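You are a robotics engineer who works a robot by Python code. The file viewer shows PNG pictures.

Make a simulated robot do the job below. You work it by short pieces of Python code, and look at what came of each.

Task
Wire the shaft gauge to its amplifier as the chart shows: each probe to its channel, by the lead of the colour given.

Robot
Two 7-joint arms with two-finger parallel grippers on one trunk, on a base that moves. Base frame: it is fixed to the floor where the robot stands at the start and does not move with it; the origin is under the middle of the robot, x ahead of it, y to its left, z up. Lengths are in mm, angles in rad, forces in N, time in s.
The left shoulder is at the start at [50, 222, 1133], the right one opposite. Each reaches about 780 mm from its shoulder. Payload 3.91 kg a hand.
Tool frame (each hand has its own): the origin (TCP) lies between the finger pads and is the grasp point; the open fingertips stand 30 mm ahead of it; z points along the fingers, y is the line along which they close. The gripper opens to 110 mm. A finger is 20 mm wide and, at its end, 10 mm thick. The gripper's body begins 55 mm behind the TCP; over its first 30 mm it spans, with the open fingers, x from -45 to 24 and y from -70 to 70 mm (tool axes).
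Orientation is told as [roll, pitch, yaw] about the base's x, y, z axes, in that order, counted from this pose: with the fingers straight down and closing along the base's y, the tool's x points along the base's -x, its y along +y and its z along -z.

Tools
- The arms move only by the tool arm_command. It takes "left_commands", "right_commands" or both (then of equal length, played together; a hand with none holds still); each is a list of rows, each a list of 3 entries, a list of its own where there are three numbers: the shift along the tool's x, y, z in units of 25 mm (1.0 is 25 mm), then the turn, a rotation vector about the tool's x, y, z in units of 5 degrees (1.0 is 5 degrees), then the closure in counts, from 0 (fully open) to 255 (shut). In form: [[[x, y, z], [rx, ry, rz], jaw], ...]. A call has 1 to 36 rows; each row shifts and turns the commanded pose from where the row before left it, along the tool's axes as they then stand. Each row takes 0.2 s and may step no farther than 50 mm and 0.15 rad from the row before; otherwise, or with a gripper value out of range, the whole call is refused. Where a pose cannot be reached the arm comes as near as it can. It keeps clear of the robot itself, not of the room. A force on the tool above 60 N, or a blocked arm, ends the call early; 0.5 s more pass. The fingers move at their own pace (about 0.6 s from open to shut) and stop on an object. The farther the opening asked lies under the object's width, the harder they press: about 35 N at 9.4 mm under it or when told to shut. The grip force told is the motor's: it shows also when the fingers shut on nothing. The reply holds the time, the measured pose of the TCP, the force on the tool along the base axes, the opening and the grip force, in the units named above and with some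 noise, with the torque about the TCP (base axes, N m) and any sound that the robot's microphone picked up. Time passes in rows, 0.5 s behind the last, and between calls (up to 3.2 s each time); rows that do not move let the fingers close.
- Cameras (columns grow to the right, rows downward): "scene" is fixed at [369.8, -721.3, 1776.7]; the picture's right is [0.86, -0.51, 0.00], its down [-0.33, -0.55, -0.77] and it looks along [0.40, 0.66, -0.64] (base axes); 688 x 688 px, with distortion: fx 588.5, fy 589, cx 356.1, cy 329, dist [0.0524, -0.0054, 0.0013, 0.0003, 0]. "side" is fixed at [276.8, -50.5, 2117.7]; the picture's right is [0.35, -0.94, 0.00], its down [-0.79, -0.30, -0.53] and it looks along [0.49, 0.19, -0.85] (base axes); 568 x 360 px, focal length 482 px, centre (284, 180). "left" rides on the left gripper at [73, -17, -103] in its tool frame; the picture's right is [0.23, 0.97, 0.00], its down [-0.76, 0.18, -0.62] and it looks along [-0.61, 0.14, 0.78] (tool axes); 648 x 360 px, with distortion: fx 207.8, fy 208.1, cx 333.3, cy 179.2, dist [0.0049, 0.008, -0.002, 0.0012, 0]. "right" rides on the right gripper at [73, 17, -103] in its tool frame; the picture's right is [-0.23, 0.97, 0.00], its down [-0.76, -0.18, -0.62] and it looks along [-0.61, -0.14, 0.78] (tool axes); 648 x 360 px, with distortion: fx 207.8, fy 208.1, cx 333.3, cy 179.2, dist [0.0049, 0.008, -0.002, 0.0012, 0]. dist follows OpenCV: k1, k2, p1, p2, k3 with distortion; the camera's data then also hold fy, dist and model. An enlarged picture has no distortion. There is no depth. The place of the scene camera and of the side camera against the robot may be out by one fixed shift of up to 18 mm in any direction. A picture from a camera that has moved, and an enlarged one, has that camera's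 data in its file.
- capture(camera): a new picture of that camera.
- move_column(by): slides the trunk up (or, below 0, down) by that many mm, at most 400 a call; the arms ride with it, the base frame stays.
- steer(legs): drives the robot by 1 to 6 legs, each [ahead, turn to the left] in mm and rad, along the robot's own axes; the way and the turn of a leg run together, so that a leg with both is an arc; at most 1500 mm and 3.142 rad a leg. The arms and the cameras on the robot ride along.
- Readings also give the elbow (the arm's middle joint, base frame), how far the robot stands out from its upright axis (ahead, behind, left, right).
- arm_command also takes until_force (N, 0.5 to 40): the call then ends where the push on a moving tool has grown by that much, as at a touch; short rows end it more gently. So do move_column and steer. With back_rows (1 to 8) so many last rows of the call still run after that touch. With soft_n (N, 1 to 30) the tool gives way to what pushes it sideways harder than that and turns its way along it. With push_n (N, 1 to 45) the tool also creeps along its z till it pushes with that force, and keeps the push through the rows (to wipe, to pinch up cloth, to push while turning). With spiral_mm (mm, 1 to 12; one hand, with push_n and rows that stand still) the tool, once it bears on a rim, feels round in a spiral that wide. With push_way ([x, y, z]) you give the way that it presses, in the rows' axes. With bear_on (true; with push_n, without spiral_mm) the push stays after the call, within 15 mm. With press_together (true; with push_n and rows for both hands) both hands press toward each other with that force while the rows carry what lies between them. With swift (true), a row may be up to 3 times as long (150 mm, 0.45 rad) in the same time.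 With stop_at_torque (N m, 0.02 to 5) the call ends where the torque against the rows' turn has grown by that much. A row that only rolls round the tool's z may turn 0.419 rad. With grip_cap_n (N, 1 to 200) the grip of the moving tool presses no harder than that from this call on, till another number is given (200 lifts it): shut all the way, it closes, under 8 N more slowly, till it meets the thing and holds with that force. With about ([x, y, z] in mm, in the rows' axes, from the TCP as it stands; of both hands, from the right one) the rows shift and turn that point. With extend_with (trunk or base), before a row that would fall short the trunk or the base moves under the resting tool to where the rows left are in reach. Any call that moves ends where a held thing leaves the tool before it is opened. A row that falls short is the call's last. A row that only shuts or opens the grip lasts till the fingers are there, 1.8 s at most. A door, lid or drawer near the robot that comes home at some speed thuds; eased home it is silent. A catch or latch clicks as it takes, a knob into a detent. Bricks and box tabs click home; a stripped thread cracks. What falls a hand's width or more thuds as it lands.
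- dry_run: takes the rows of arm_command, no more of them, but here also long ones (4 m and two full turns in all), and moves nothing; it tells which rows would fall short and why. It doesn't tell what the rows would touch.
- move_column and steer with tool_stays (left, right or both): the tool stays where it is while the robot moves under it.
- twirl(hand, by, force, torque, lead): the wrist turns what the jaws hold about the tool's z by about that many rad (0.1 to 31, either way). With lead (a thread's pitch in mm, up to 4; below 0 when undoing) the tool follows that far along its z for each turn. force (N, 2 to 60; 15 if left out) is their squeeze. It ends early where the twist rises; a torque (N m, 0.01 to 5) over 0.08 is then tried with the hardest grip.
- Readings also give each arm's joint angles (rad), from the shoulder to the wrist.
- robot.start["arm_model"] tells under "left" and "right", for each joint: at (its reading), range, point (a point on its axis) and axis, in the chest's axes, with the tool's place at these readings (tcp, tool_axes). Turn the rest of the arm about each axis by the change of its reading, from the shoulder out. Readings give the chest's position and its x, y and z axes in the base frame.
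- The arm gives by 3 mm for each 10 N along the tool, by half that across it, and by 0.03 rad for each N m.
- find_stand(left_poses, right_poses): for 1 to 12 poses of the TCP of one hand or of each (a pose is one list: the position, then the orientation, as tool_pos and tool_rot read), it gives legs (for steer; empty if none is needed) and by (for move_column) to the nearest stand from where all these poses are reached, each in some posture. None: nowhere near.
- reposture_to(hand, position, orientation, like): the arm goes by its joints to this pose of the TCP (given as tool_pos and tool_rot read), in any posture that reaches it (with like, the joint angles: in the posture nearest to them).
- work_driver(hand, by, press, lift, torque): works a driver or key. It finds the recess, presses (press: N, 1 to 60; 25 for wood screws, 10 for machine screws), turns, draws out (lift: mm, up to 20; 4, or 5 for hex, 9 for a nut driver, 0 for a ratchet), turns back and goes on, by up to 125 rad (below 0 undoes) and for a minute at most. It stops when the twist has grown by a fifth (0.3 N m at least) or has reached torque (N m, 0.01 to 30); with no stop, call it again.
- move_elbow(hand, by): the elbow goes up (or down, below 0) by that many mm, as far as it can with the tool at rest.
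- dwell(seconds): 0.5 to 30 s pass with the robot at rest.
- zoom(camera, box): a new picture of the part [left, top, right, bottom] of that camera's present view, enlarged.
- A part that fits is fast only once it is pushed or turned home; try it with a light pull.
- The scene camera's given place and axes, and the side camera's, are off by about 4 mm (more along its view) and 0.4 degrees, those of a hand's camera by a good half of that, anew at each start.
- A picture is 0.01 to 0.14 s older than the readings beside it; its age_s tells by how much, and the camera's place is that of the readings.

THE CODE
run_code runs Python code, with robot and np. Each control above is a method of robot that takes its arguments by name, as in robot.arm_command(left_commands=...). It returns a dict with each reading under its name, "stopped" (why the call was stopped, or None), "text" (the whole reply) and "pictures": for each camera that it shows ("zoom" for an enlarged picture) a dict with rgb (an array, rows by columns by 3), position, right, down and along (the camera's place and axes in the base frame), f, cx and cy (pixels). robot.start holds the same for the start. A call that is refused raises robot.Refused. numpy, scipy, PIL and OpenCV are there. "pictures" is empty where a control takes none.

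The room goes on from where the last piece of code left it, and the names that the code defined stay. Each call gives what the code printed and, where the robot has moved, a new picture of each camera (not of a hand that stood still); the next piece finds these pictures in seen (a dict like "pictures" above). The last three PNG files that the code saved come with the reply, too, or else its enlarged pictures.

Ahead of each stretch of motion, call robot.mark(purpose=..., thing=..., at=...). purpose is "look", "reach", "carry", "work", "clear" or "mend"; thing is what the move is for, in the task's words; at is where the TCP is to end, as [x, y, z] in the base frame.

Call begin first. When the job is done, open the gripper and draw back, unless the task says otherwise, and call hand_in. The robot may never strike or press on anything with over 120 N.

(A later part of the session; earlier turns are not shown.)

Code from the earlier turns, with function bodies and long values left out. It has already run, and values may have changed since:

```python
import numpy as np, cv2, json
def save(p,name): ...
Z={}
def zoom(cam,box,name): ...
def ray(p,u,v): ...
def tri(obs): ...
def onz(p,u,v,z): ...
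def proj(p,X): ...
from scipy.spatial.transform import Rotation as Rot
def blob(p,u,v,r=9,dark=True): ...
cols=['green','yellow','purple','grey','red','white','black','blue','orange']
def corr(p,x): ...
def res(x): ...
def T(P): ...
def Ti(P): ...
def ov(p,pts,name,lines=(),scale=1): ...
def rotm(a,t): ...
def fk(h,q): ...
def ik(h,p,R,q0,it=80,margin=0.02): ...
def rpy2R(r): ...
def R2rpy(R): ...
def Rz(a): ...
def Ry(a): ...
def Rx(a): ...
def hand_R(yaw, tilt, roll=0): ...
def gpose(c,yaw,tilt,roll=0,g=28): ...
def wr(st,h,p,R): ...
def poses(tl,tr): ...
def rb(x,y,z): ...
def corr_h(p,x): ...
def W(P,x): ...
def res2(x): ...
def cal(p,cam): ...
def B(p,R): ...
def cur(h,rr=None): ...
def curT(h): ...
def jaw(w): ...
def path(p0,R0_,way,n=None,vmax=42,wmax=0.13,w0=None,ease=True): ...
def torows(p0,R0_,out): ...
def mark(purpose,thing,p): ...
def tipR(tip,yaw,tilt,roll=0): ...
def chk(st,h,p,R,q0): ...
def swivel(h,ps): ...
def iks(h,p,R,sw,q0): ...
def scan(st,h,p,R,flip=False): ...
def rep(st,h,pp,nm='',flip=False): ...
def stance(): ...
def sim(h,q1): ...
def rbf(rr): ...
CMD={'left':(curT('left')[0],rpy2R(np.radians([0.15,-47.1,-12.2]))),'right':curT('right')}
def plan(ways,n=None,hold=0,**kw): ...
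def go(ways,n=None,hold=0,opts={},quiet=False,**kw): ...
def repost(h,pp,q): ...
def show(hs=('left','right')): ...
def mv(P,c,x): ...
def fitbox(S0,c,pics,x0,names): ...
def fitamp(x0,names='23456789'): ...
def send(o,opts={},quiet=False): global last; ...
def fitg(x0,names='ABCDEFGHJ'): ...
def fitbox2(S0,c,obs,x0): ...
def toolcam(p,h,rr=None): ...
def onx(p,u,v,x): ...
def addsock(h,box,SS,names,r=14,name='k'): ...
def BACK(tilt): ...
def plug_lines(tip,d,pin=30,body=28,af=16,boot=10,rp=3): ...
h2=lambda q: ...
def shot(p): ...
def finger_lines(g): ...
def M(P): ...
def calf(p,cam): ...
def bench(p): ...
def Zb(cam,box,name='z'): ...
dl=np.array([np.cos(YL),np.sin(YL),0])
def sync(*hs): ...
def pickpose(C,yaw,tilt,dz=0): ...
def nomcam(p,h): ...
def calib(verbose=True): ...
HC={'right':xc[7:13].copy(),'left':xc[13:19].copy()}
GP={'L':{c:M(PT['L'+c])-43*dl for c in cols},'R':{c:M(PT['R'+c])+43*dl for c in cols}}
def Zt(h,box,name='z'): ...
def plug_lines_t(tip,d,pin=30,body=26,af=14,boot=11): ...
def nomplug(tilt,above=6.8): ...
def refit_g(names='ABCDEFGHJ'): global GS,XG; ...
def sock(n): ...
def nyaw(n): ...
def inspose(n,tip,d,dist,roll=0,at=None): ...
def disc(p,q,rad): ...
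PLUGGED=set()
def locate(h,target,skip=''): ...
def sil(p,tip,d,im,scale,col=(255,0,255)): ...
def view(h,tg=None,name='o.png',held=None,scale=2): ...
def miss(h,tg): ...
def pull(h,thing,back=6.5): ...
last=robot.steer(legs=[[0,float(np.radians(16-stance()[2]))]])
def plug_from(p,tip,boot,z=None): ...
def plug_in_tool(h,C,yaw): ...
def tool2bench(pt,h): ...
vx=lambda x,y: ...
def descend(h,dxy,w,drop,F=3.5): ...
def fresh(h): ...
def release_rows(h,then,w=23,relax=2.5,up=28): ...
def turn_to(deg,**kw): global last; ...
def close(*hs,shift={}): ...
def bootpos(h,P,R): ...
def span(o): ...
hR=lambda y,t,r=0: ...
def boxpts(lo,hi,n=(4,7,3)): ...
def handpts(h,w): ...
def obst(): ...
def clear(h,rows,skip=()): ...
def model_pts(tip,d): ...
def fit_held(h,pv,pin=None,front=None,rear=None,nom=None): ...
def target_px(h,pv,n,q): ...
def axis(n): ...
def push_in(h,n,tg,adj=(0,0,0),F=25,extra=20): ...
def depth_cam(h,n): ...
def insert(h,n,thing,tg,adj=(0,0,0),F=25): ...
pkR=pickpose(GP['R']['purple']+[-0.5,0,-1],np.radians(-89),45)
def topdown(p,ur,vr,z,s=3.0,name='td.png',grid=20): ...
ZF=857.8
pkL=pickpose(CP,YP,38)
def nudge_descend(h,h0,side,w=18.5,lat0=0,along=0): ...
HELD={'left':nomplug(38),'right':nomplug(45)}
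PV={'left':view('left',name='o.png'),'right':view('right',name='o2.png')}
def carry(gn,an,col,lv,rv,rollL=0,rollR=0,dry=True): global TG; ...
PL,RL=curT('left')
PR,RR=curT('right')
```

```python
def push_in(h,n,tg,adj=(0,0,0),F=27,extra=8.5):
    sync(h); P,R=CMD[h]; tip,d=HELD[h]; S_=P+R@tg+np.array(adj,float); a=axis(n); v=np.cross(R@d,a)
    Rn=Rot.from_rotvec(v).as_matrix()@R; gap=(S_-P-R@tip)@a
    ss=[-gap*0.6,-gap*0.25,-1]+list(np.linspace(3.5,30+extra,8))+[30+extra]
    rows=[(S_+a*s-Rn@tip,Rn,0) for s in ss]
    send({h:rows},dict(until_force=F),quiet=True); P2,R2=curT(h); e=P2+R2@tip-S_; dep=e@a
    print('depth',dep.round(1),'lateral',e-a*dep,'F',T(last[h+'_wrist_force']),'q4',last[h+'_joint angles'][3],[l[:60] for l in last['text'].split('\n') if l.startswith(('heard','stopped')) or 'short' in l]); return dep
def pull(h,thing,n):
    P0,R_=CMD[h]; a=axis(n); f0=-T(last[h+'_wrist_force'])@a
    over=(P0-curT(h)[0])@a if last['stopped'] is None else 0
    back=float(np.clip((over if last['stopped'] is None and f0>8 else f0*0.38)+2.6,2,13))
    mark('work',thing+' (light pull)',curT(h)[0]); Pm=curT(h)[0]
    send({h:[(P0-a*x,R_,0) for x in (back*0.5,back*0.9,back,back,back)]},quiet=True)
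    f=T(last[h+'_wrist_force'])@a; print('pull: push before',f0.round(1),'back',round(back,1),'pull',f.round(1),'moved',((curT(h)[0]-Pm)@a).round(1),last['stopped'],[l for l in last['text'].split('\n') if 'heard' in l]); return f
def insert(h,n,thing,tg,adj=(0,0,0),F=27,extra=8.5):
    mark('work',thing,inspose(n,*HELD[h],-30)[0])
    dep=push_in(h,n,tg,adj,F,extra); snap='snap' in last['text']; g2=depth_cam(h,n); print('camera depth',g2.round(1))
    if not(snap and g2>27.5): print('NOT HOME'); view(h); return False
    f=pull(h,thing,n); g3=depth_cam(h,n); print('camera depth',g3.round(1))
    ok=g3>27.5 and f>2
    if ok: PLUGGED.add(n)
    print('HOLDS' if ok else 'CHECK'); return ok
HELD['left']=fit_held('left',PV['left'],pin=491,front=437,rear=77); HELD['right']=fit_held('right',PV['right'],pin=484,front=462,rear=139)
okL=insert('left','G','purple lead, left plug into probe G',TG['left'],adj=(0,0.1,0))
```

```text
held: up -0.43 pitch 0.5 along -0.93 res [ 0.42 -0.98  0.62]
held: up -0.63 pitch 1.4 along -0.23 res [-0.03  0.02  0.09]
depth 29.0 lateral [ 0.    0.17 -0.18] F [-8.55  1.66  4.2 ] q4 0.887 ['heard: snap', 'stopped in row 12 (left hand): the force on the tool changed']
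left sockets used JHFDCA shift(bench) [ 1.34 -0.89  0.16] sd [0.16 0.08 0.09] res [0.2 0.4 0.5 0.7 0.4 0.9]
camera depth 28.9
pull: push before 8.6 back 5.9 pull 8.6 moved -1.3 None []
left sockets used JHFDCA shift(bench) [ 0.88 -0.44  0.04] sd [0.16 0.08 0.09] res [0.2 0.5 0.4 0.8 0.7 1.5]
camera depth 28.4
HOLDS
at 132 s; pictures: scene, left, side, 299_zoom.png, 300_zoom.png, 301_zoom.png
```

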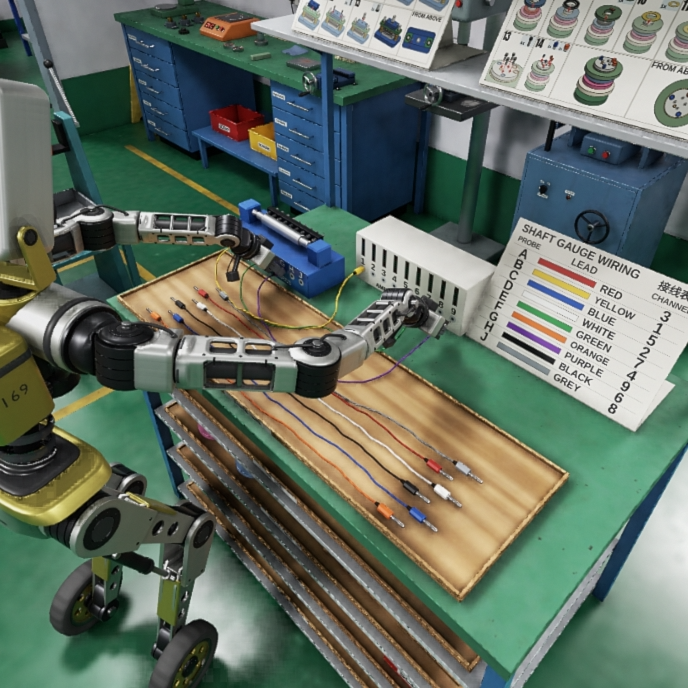

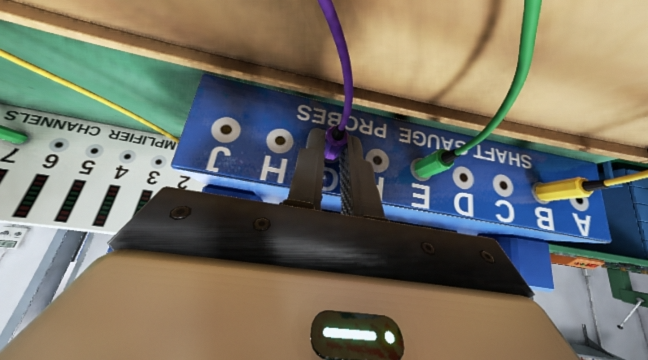

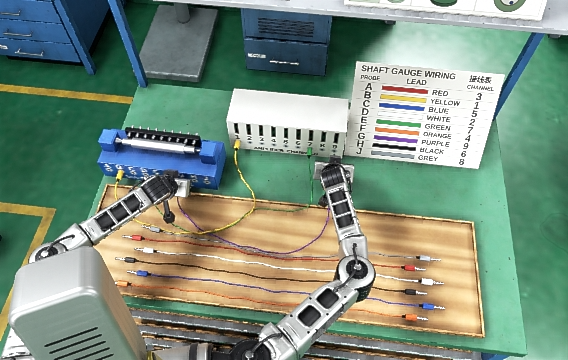

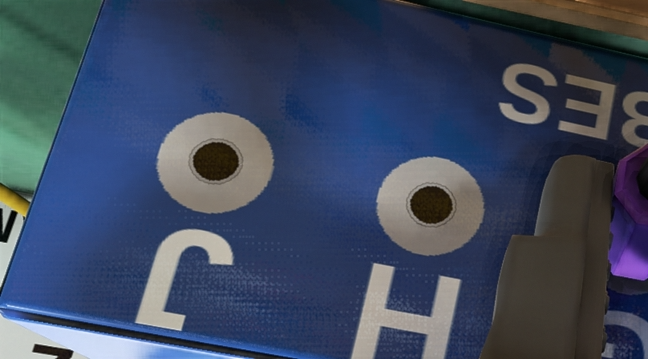

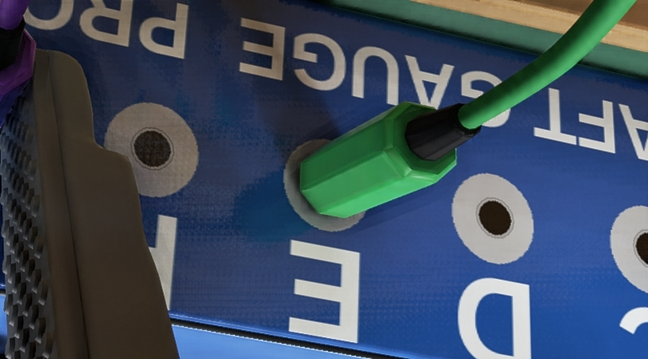

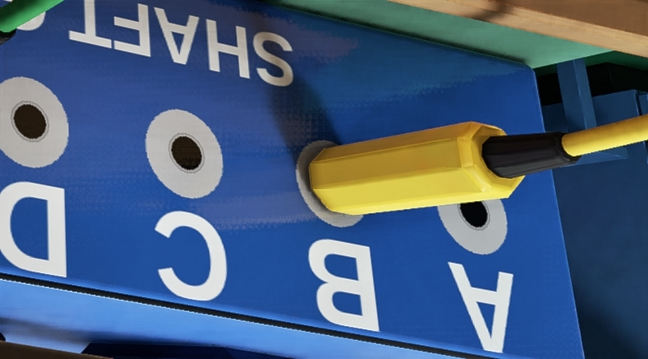

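```python
def letgo(h,n,w=23):
    f=T(last[h+'_wrist_force'])@axis(n); P0,R_=CMD[h]; P1=P0+axis(n)*np.clip(f*0.3,0,3)
    mark('clear',f'plug in {n}',P1); send({h:[(P1,R_,w)]*2},quiet=True)
letgo('left','G')
fresh('right'); TG['right'],_=locate('right','9'); miss('right',TG['right'])
okR=insert('right','9','purple lead, right plug into channel 9',TG['right'],adj=(0,-0.35,0),extra=7)
zoom('scene',[195,255,295,355],'b'); zoom('side',[100,170,340,290],'c')
```

```text
right sockets used 86543 shift(bench) [-0.79 -1.29  1.38] sd [0.61 0.19 0.21] res [0.4 0.1 0.6 0.5 0.6]
gap 11.83 miss [ 0.01  0.5  -0.6 ]
depth 30.7 lateral [-0.   -0.22 -0.45] F [-2.54 -1.13  2.4 ] q4 0.557 ['heard: snap', 'stopped in row 12 (right hand): the force on the tool change']
right sockets used 865 shift(bench) [ 0.07 -2.01  1.44] sd [0.52 0.16 0.22] res [0.3 0.6 0.3]
camera depth 29.8
pull: push before 2.5 back 3.6 pull 6.9 moved -0.3 None []
right sockets used 865 shift(bench) [ 0.08 -2.06  1.43] sd [0.54 0.16 0.22] res [0.4 0.7 0.3]
camera depth 29.7
HOLDS
at 136 s; pictures: scene, right, left, side, b.png, c.png
```

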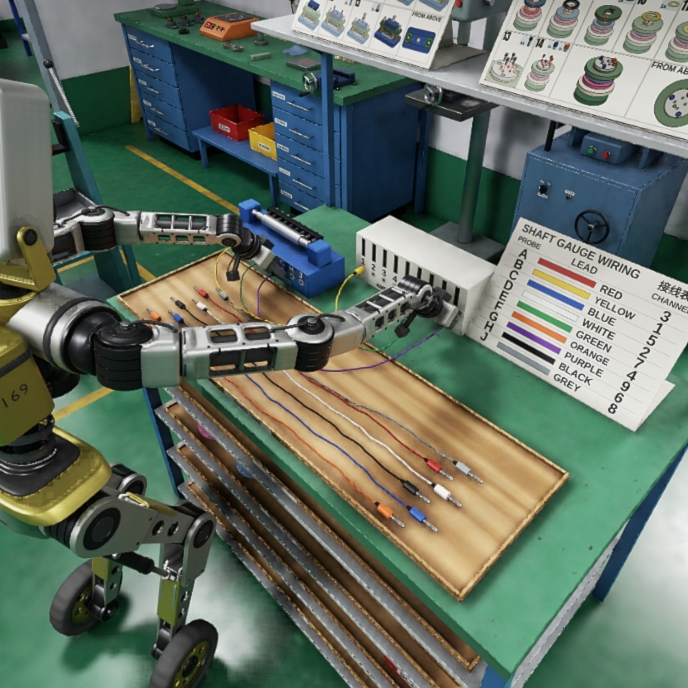

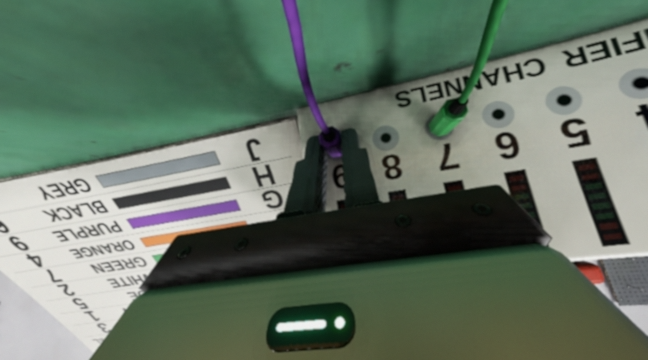

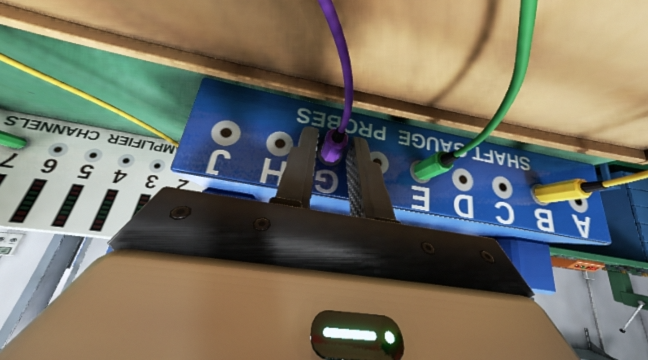

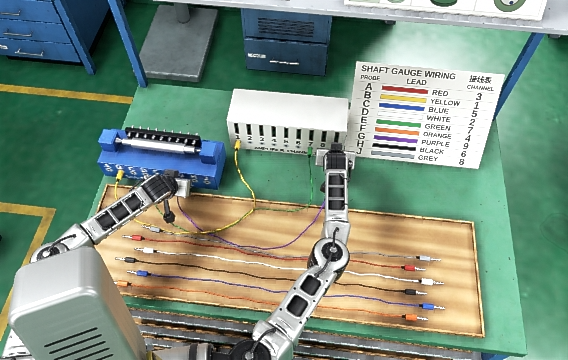

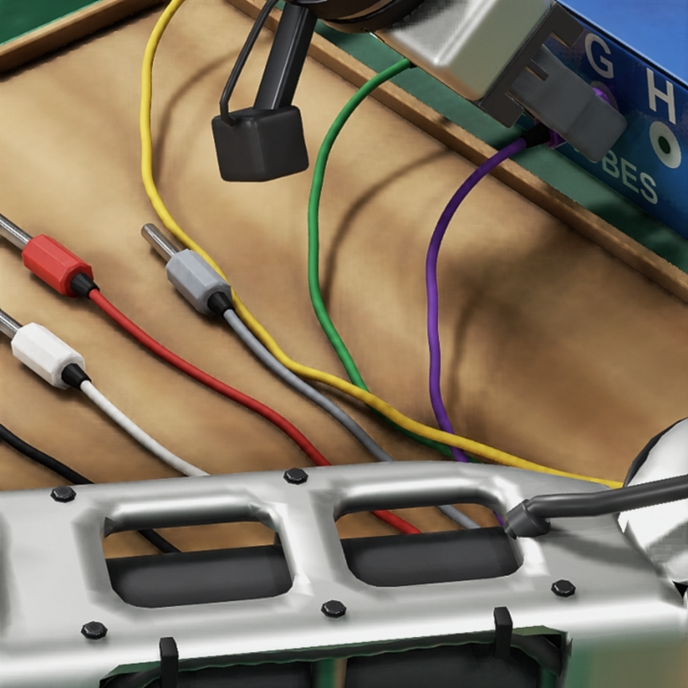

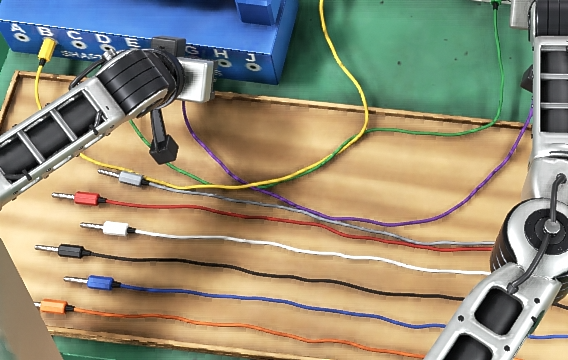

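```python
pb=bench(calf(Z['b'],'scene'))
topdown(pb,(730,880),(220,460),862,s=4,name='td.png')
CGy,YGy=plug_from(pb,(145,227),(228,313))
pr=Zb('scene',[405,435,505,535],'a'); ov(pr,[],'td2.png',sum([plug_lines(GP['R'][c]-43*dl,-dl,pin=30,body=26,af=14) for c in cols[3:]],[]),scale=1.3)
```

```text
centre [808.77 334.5  864.7 ] yaw 82.3 len 68.2
at 136 s; pictures: td.png, td2.png
```

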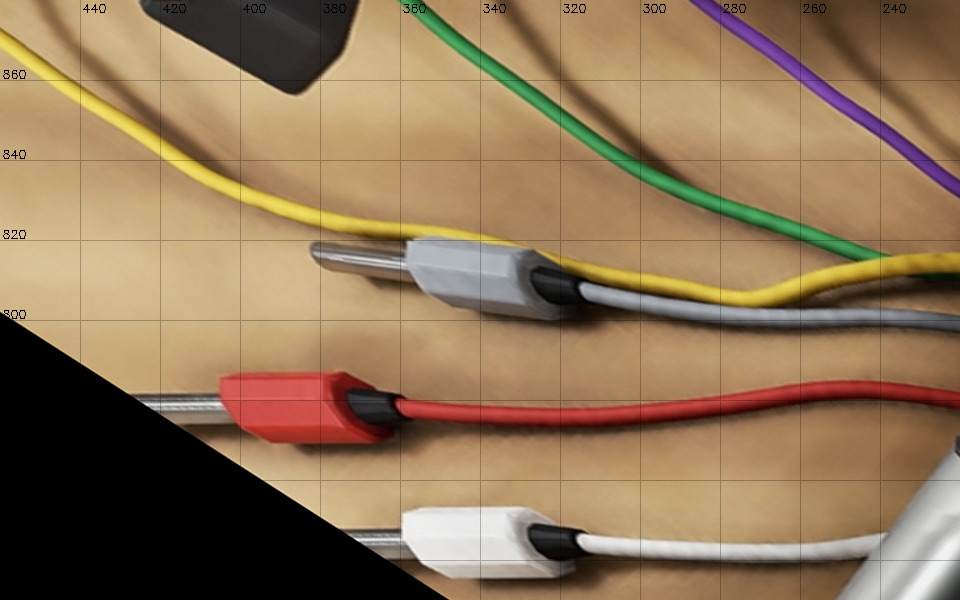

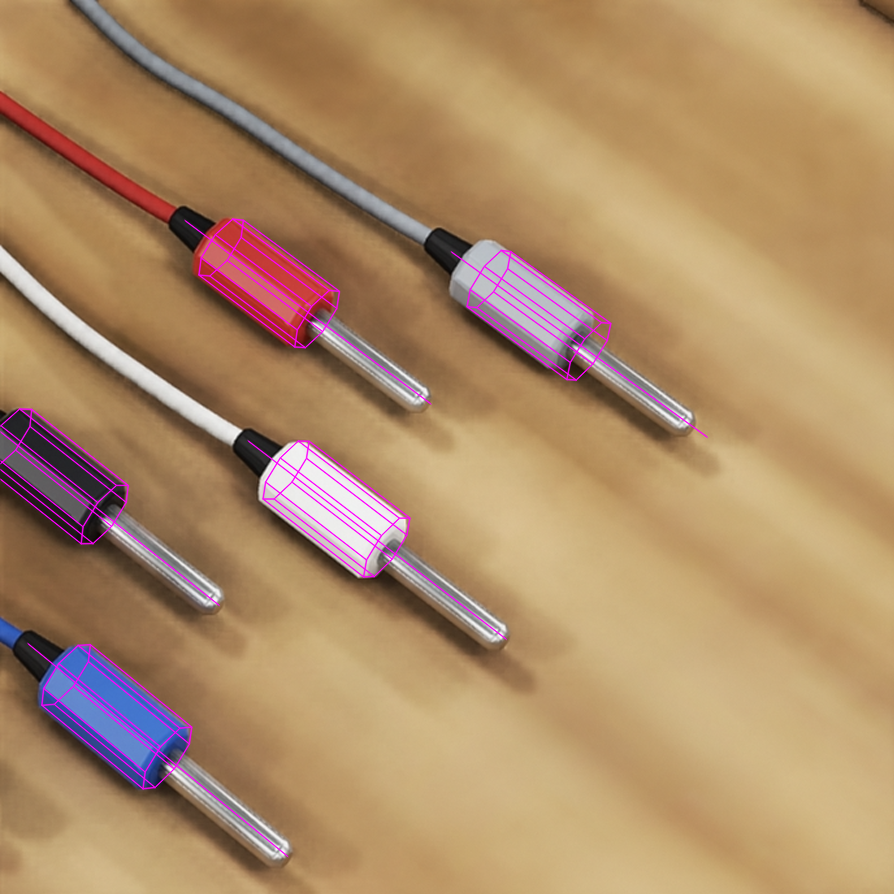

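```python
def topick(CL,YL_,tl,CR,YR_,col,openL,openR,wl=20,wr_=26,hl=16,hr=14,viaL=None,viaR=None,tr=45):
    global pkL,pkR,PICK
    pkL=pickpose(CL,YL_,tl); pkR=pickpose(CR,YR_,tr); PICK={'left':(CL,YL_),'right':(CR,YR_)}; o={}; pre={}
    for h,pk,w,hh,n,via in (('left',pkL,wl,hl,openL,viaL),('right',pkR,wr_,hr,openR,viaR)):
        P0,R_=CMD[h]; pre[h]=[]
        if n: f=T(last[h+'_wrist_force'])@axis(n); P0=P0+axis(n)*np.clip(f*0.3,0,3); pre[h]=[(P0,R_,23)]*2
        d=R_@HELD[h][1]; upv=np.cross(d,R_[:,1]); upv*=np.sign(upv[2])
        mid=Rot.from_rotvec(0.55*Rot.from_matrix(pk[1]@R_.T).as_rotvec()).as_matrix()@R_
        pm=P0*0.45+pk[0]*0.55; pm[2]=965
        o[h]=(P0,R_,[(P0-R_[:,2]*12+upv*22,R_,23)]+(via or [(pm,mid,w)])+[(pk[0]+[0,0,hh+32]+(P0-pk[0])*[.04,.04,0],pk[1],w),(pk[0]+[0,0,hh],pk[1],w)])
    N=max(len(pre[h])+len(path(*o[h],w0=23)) for h in o)
    rows={h:pre[h]+path(*o[h],n=N-len(pre[h]),w0=23) for h in o}
    N=max(len(r_) for r_ in rows.values()); rows={h:r_+[r_[-1]]*(N-len(r_)) for h,r_ in rows.items()}
    for h in rows: clear(h,rows[h][2:])
    t=robot.dry_run(**{h+'_commands':torows(*CMD[h],rows[h]) for h in rows})['text']; print(t[:600])
    if 'every row' not in t: return rows
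    mark('reach',f'{col} lead, both plugs',pkL[0]); send(rows); lookpick()
def lookpick():
    for h,nm in (('left','o.png'),('right','o2.png')): fresh(h); PV[h]=view(h,held=plug_in_tool(h,*PICK[h]),name=nm)
    save(robot.zoom(camera='left',box=[250,60,430,200])['pictures']['zoom'],'a.png')
DZ=np.array([-0.3,0,-1.0])
topick(np.array([808.8,334.5,864.8]),np.radians(82.3),38,GP['R']['grey']+[-0.3,4.5,-1],np.radians(-89),'grey',None,'9')
```

```text
left near: {}
right near: {'fing/amp': (8.4, 0), 'fing/plug9': (11.1, 0)}
every row is in reach
left rows 18 err [ 1.68 -1.21 -2.1 ] [-0.16  0.16 -0.07]
right rows 18 err [ 1.18  2.04 -0.5 ] [ 0.13  0.25 -0.15]
left tcp [808.29 317.09 902.5 ] rpy [  0.17 -37.82  82.12] F [-0.67 -0.66 -0.6 ] M [ 0.02 -0.    0.  ] gap 21.1 grip 0.1 q [ 1.4  -0.18 -1.61  0.95  0.94 -1.91  2.24]
right tcp [ 816.49 -413.49  900.2 ] rpy [ -0.34 -44.86 -88.91] F [-0.29  0.07 -0.4 ] M [ 0.    0.01 -0.01] gap 24.6 grip 0.0 q [ 1.15  1.49 -1.44  1.36  0.82 -1.45  1.86]
t 140.5 chest [ 312.27  173.65 1134.2 ] []
at 140 s; pictures: scene, right, left, side, o.png, o2.png, a.png
```

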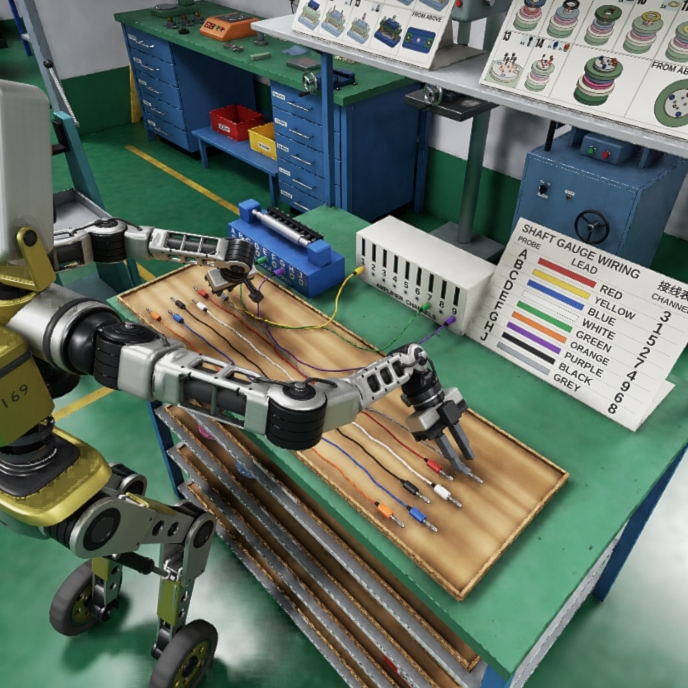

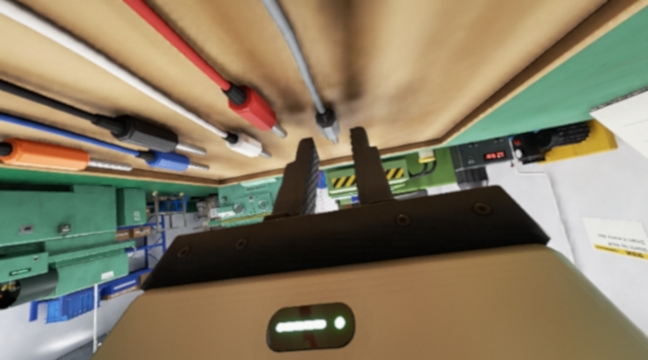

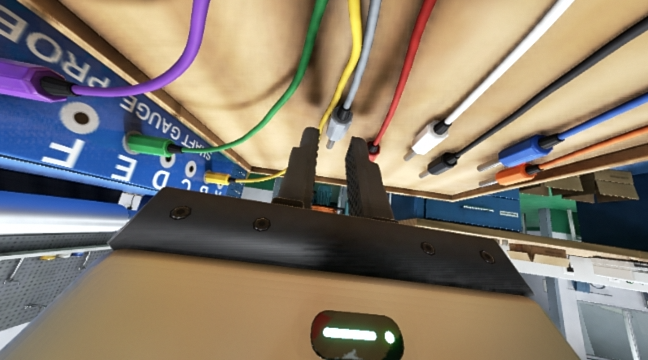

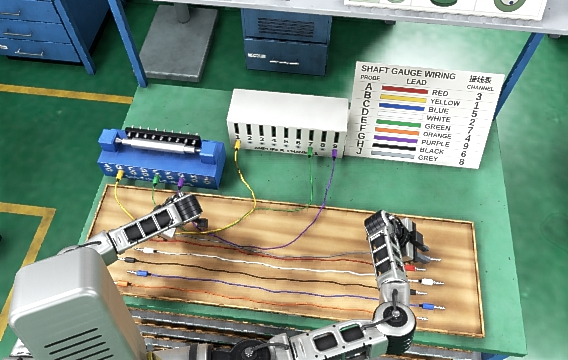

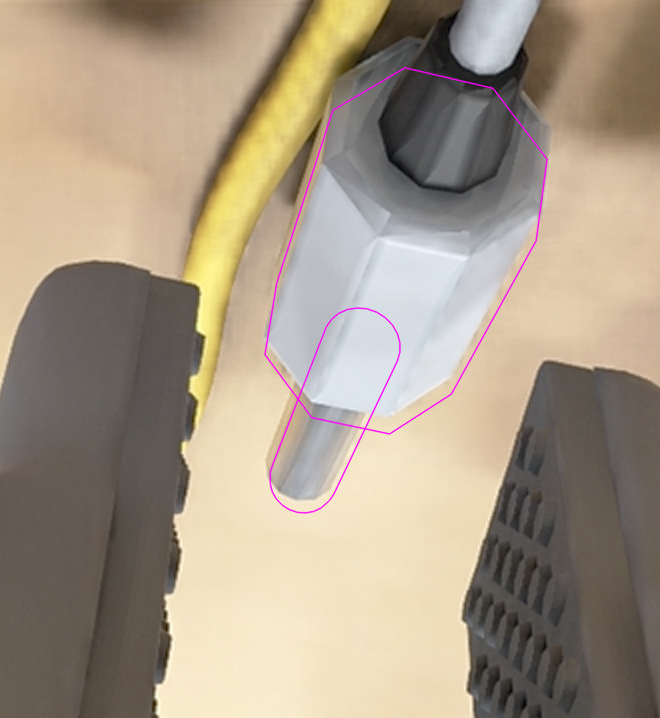

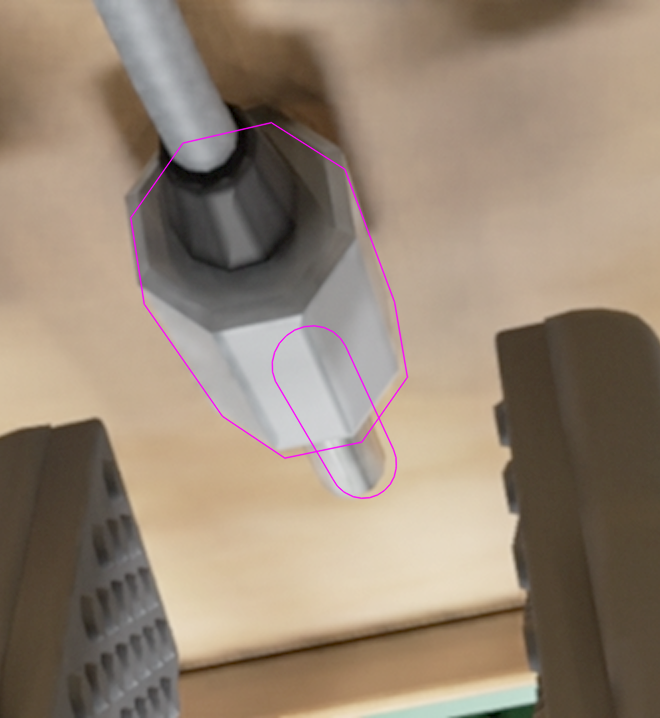

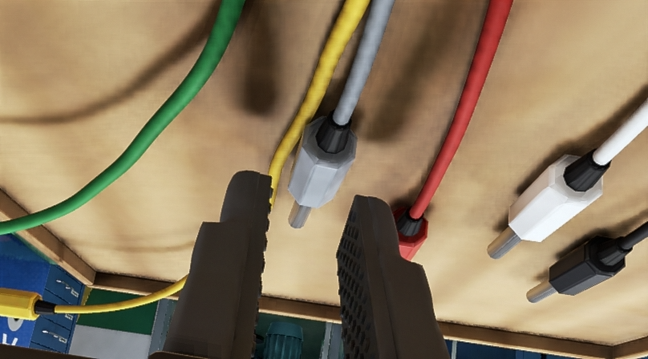

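```python
mark('reach','grey lead, left plug',pkL[0]+[-11,1.5,0])
nudge_descend('left',15.8,11.6,w=17.5,lat0=1.4,along=0.5)
fresh('left'); zoom('left',[260,70,420,200],'a')
```

```text
left rows 15 err [0.28 0.8  9.7 ] [ 0.11 -0.06  0.02]
left tcp [796.56 320.03 891.4 ] rpy [  0.11 -37.93  82.18] F [-0.36 -0.22  2.1 ] M [ 0.03 -0.01  0.02] gap 18.0 grip 0.1 q [ 1.37 -0.14 -1.61  1.04  0.93 -1.92  2.29]
t 143.0 chest [ 312.27  173.65 1134.1 ] ["stopped in row 10 (left hand): the force on the tool changed by as much as was asked; the commanded pose now lies on the row's line, as far along as the tool got"]
at 143 s; pictures: scene, left, side, a.png
```

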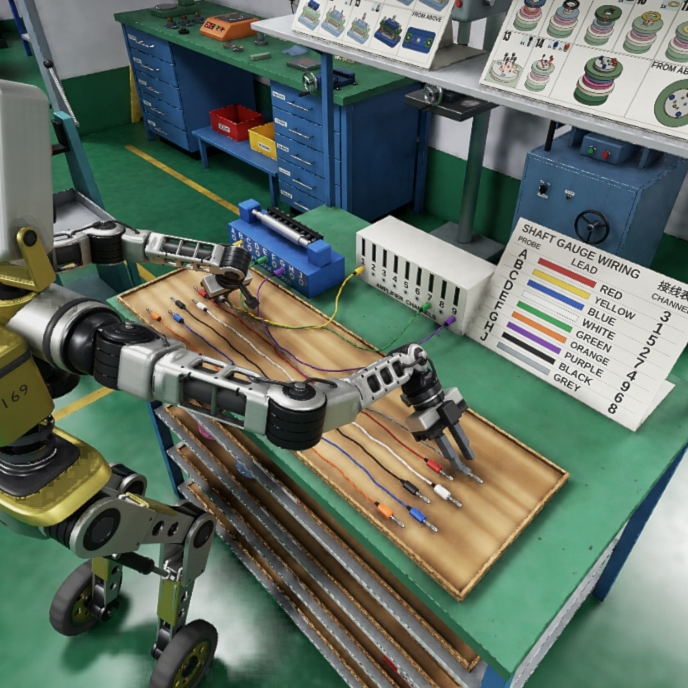

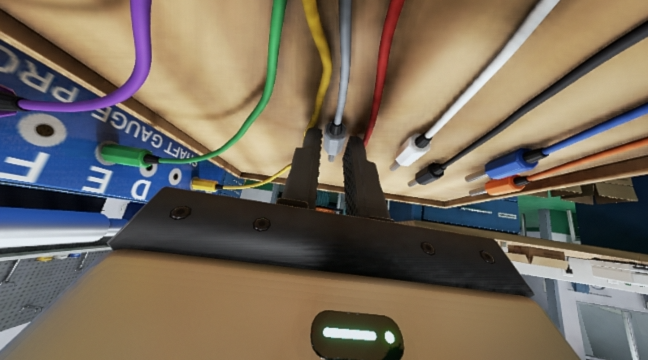

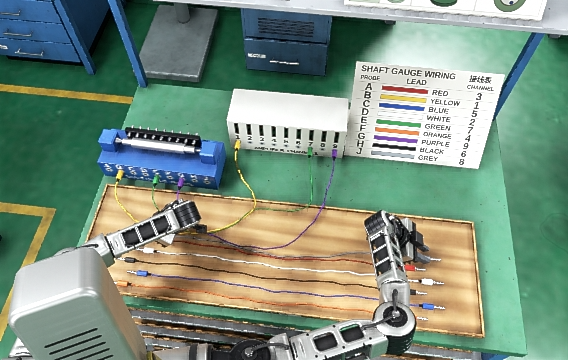

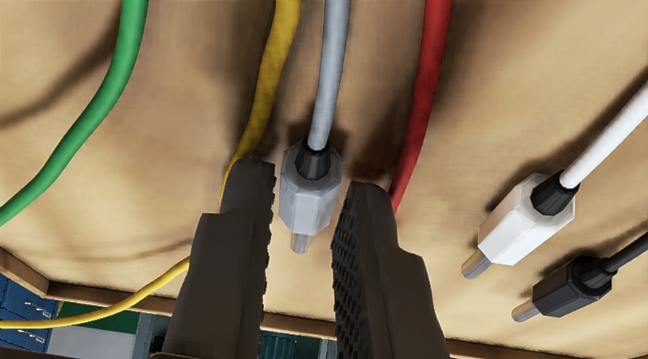

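```python
pb=tool2bench(corr_h(nomcam(Z['a'],'left'),HC['left']),'left'); P,R=curT('left'); y=R[:,1]; f=np.cross(y,[0,0,1.]); 
corner=P+R@np.array([10,0,30.]); print(corner,f)
for nm,qs in (('yellow',[(262,100),(252,135),(243,152),(227,188)]),('red',[(418,120),(408,175),(399,206)]),('greycable',[(320,140)])):
    for q in qs: X=onz(pb,*q,ZF+2.3 if nm!='greycable' else ZF+7); print(nm,'lat',((X-corner)@y).round(1),'along',((X-corner)@f).round(1))
```

```text
[797.93 330.5  861.59] [ 0.13  0.99 -0.  ]
yellow lat -15.5 along -22.8
yellow lat -16.3 along -8.0
yellow lat -17.7 along 1.0
yellow lat -20.5 along 24.0
red lat 16.0 along -28.4
red lat 22.3 along -5.4
red lat 26.2 along 12.5
greycable lat -2.2 along -20.6
at 143 s; pictures: none, as the robot has not moved
```

```python
sync('left'); P0,R_=CMD['left']; y=R_[:,1]*[1,1,0]
mark('reach','grey lead, left plug',P0+y*3+[0,0,-3.8])
rows=[(P0+[0,0,1.5],R_,15),(P0+y*1.7+[0,0,1.5],R_,15),(P0+y*3.3+[0,0,1.5],R_,15),(P0+y*3.3+[0,0,1.2],R_,15)]+[(P0+y*3.2+[0,0,-z],R_,15) for z in (0.5,2,3,4,5,6,7,8,9)]
send({'left':rows},dict(until_force=4.5))
fresh('left'); zoom('left',[260,70,420,200],'a')
```

```text
left rows 13 err [-0.21  0.49  5.3 ] [0. 0. 0.]
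left tcp [793.18 320.95 887.7 ] rpy [  0.11 -37.93  82.18] F [-0.05  0.22  1.4 ] M [ 0.01 -0.05 -0.02] gap 15.6 grip 0.0 q [ 1.4  -0.14 -1.67  1.06  0.99 -1.9   2.33]
t 145.7 chest [ 311.71  174.3  1134.8 ] ["stopped in row 11 (left hand): the force on the tool changed by as much as was asked; the commanded pose now lies on the row's line, as far along as the tool got"]
at 146 s; pictures: scene, left, side, a.png
```

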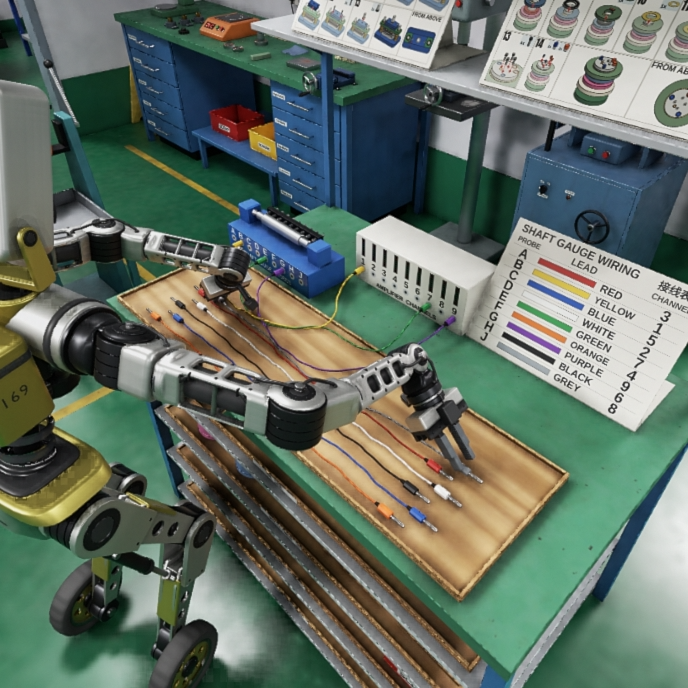

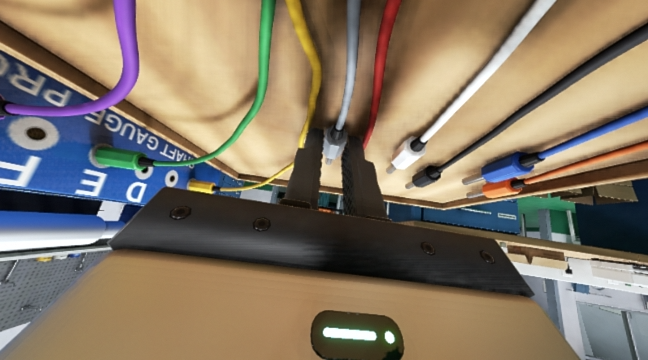

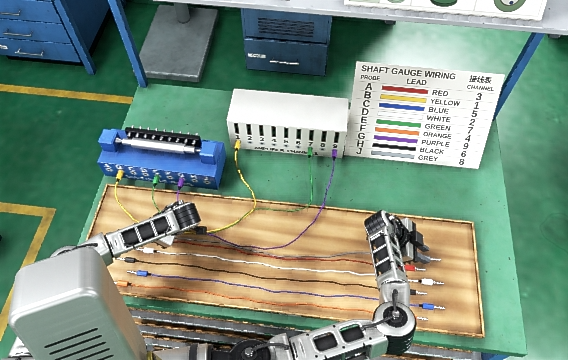

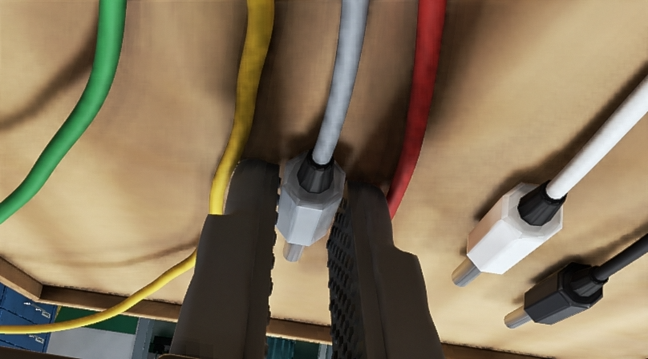

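```python
mark('reach','grey lead, right plug',pkR[0])
descend('right',(-1.4,-1.5),24,14)
close('left','right')
HELD={'left':nomplug(38),'right':nomplug(45)}
if all(12<last[h+'_finger_gap']<13.6 for h in HELD):
    PL,RL=curT('left'); PR,RR=curT('right')
    carry('J','8','grey',[(PL+[2,-4,42],hR(78,38),0),(np.array([855,255,960.]),hR(35,38),0)],
      [(PR+[3,8,38],hR(-85,45),0),(np.array([935,-290,965.]),hR(-50,45),0),(np.array([1020,-150,950.]),hR(-10,45),0)])
```

```text
right rows 11 err [ 0.64 -0.37  5.2 ] [-0.11 -0.   -0.06]
right tcp [ 815.83 -415.38  886.4 ] rpy [ -0.34 -44.86 -88.79] F [ 0.58  0.27 -0.1 ] M [-0.01 -0.03 -0.01] gap 24.6 grip 0.2 q [ 1.12  1.48 -1.46  1.34  0.82 -1.41  1.89]
t 148.2 chest [ 311.63  174.42 1134.8 ] ["stopped in row 10 (right hand): the force on the tool changed by as much as was asked; the commanded pose now lies on the row's line, as far along as the tool got"]
{'left': (13.2, 35.0), 'right': (13.1, 34.8)}
span [721. 705. 679. 647. 614. 583. 555. 529. 504. 481. 462. 447. 440. 438.]
left near: {}
right near: {}
every row is in reach
left near: {'fing/gauge': (3.0, 1)}
right near: {'fing/plug7': (3.6, 1), 'fing/plug9': (3.6, 1), 'fing/amp': (2.9, 1)}
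left rows 14 err [-0.38  1.17 -0.93] [-0.14 -0.44  0.13]
right rows 14 err [-2.46  2.26 -2.07] [-0.04  0.14 -0.23]
left tcp [896.92 216.18 913.  ] rpy [ -0.17 -38.45  -1.01] F [ 0.75 -0.29  0.1 ] M [ 0.04 -0.01 -0.01] gap 13.2 grip 35.5 q [ 1.5  -0.1  -1.73  1.11  0.97 -1.04  1.14]
right tcp [1055.3  -116.26  909.5 ] rpy [ -0.06 -44.86  -0.21] F [ 1.06  0.57 -0.6 ] M [ 0.02  0.01 -0.02] gap 13.0 grip 35.0 q [ 1.24  0.99 -1.34  1.12  1.02 -0.75  0.6 ]
t 152.5 chest [ 312.19  174.6  1134.8 ] []
left sockets used FDC shift(bench) [ 0.91 -0.28 -0.5 ] sd [0.96 0.56 0.42] res [0.1 0.1 0.1]
gap 13.14 miss [-0.03 -1.54 -0.13]
right sockets used 65432 shift(bench) [ 0.55 -2.04  0.86] sd [0.76 0.25 0.24] res [0.3 0.2 0.3 1.2 0.8]
gap 15.08 miss [-0.01 -3.98  3.11]
at 153 s; pictures: scene, right, left, side, o.png, o2.png
```

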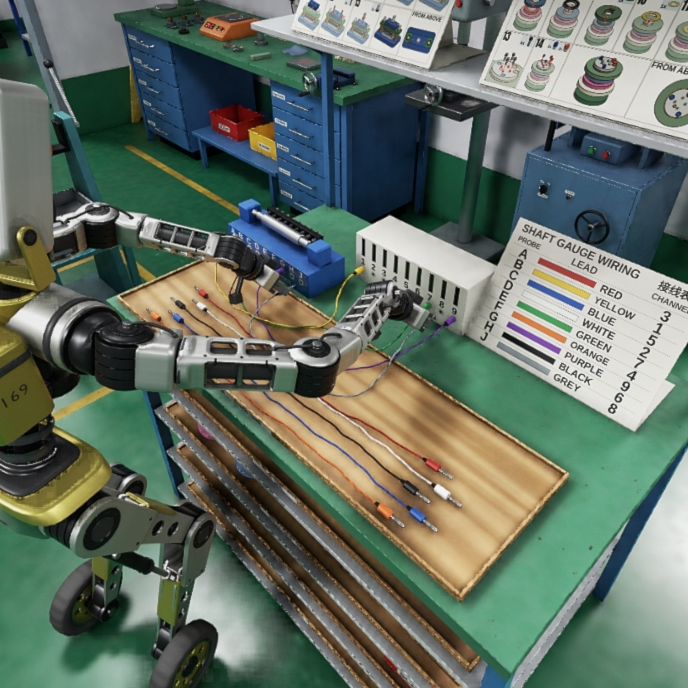

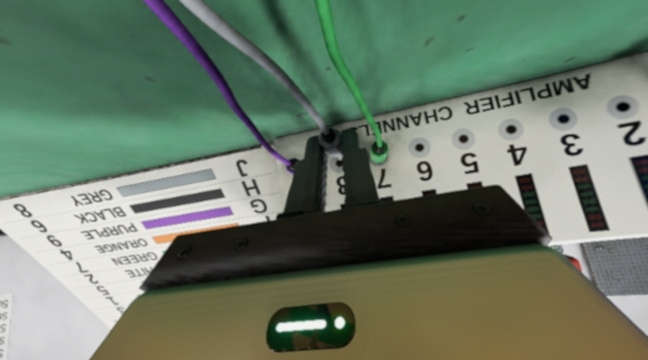

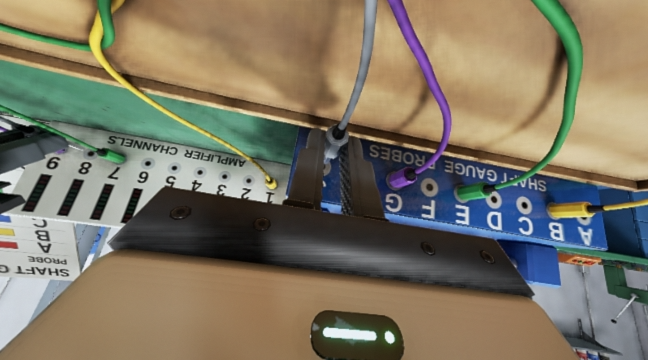

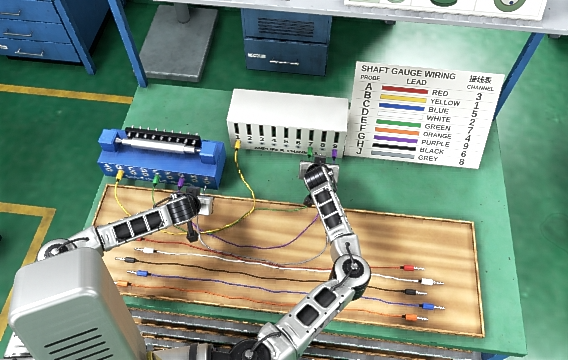

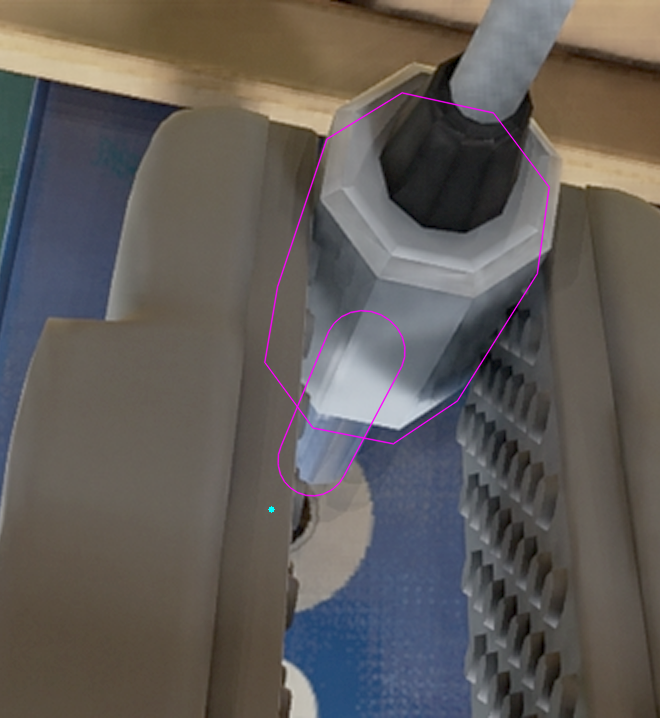

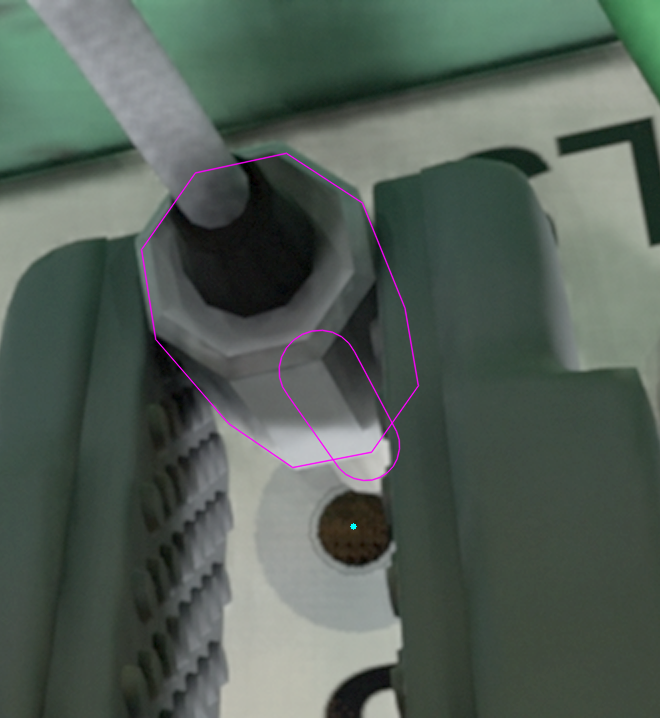

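```python
def both(gn,an,col,fl,fr,adjL=(0,0.1,0),adjR=(0,-0.2,0),eL=8.5,eR=7.5):
    HELD['left']=fit_held('left',PV['left'],*fl); HELD['right']=fit_held('right',PV['right'],*fr)
    P,R=curT('right'); Sr=P+R@TG['right']; c0=T(last['chest position'])
    if not insert('left',gn,f'{col} lead, left plug into probe {gn}',TG['left'],adj=adjL,extra=eL): return False
    letgo('left',gn)
    fresh('right'); t2,_=locate('right',an); print('right target moved in the tool frame by',t2-TG['right']); miss('right',t2)
    return insert('right',an,f'{col} lead, right plug into channel {an}',t2,adj=adjR,extra=eR)
ok=both('J','8','grey',(484,429,63),(492,469,145),adjL=(0,-0.1,0.1),adjR=(0,0.1,0))
def survey():
    pb=Zb('scene',[135,255,255,375],'b'); topdown(pb,(620,860),(240,470),862,s=3,name='td.png')
    pr=Zb('scene',[365,440,475,550],'a'); ov(pr,[],'td2.png',sum([plug_lines(GP['R'][c]-43*dl,-dl,pin=30,body=26,af=14) for c in LEFT],[]),scale=1.3)
    ov(pb,[],'td3.png',sum([plug_lines(GP['L'][c]+43*dl,dl,pin=30,body=26,af=14) for c in LEFT],[]),scale=1.3)
    return pb,pr
LEFT=cols[4:]
if ok: pb,pr=survey()
```

```text
held: up -0.92 pitch 0.7 along -1.66 res [ 0.7  -1.62  1.05]
held: up -0.22 pitch 1.8 along -0.15 res [-0.01 -0.07  0.09]
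depth 30.5 lateral [-0.02 -1.13  0.91] F [-7.71  3.    3.8 ] q4 0.646 ['heard: snap', 'stopped in row 12 (left hand): the force on the tool changed']
left sockets used HFDC shift(bench) [ 1.43 -1.45  1.26] sd [0.57 0.27 0.29] res [0.2 0.1 0.1 0.1]
camera depth 29.9
pull: push before 7.8 back 5.6 pull 8.2 moved -0.4 None []
left sockets used HFDC shift(bench) [ 1.7  -1.39  1.09] sd [0.58 0.27 0.28] res [0.2 0.2 0.2 0.1]
camera depth 29.6
HOLDS
right sockets used 65432 shift(bench) [-0.14 -2.59  1.8 ] sd [0.8  0.26 0.25] res [0.3 0.2 0.4 1.2 0.9]
right target moved in the tool frame by [0.02 0.25 0.31]
gap 15.5 miss [-0.05 -3.73  1.24]
depth 30.1 lateral [ 0.    1.26 -0.7 ] F [-22.36   2.84   2.5 ] q4 0.625 ['heard: snap']
right sockets used 654 shift(bench) [-0.53 -1.59  1.19] sd [0.66 0.26 0.29] res [0.4 0.  0.3]
camera depth 30.5
pull: push before 22.4 back 9.7 pull 4.9 moved -0.2 None []
right sockets used 654 shift(bench) [-0.91 -1.76  2.53] sd [0.68 0.26 0.29] res [0.4 0.1 0.4]
camera depth 31.1
HOLDS
at 161 s; pictures: scene, right, left, side, td.png, td2.png, td3.png
```

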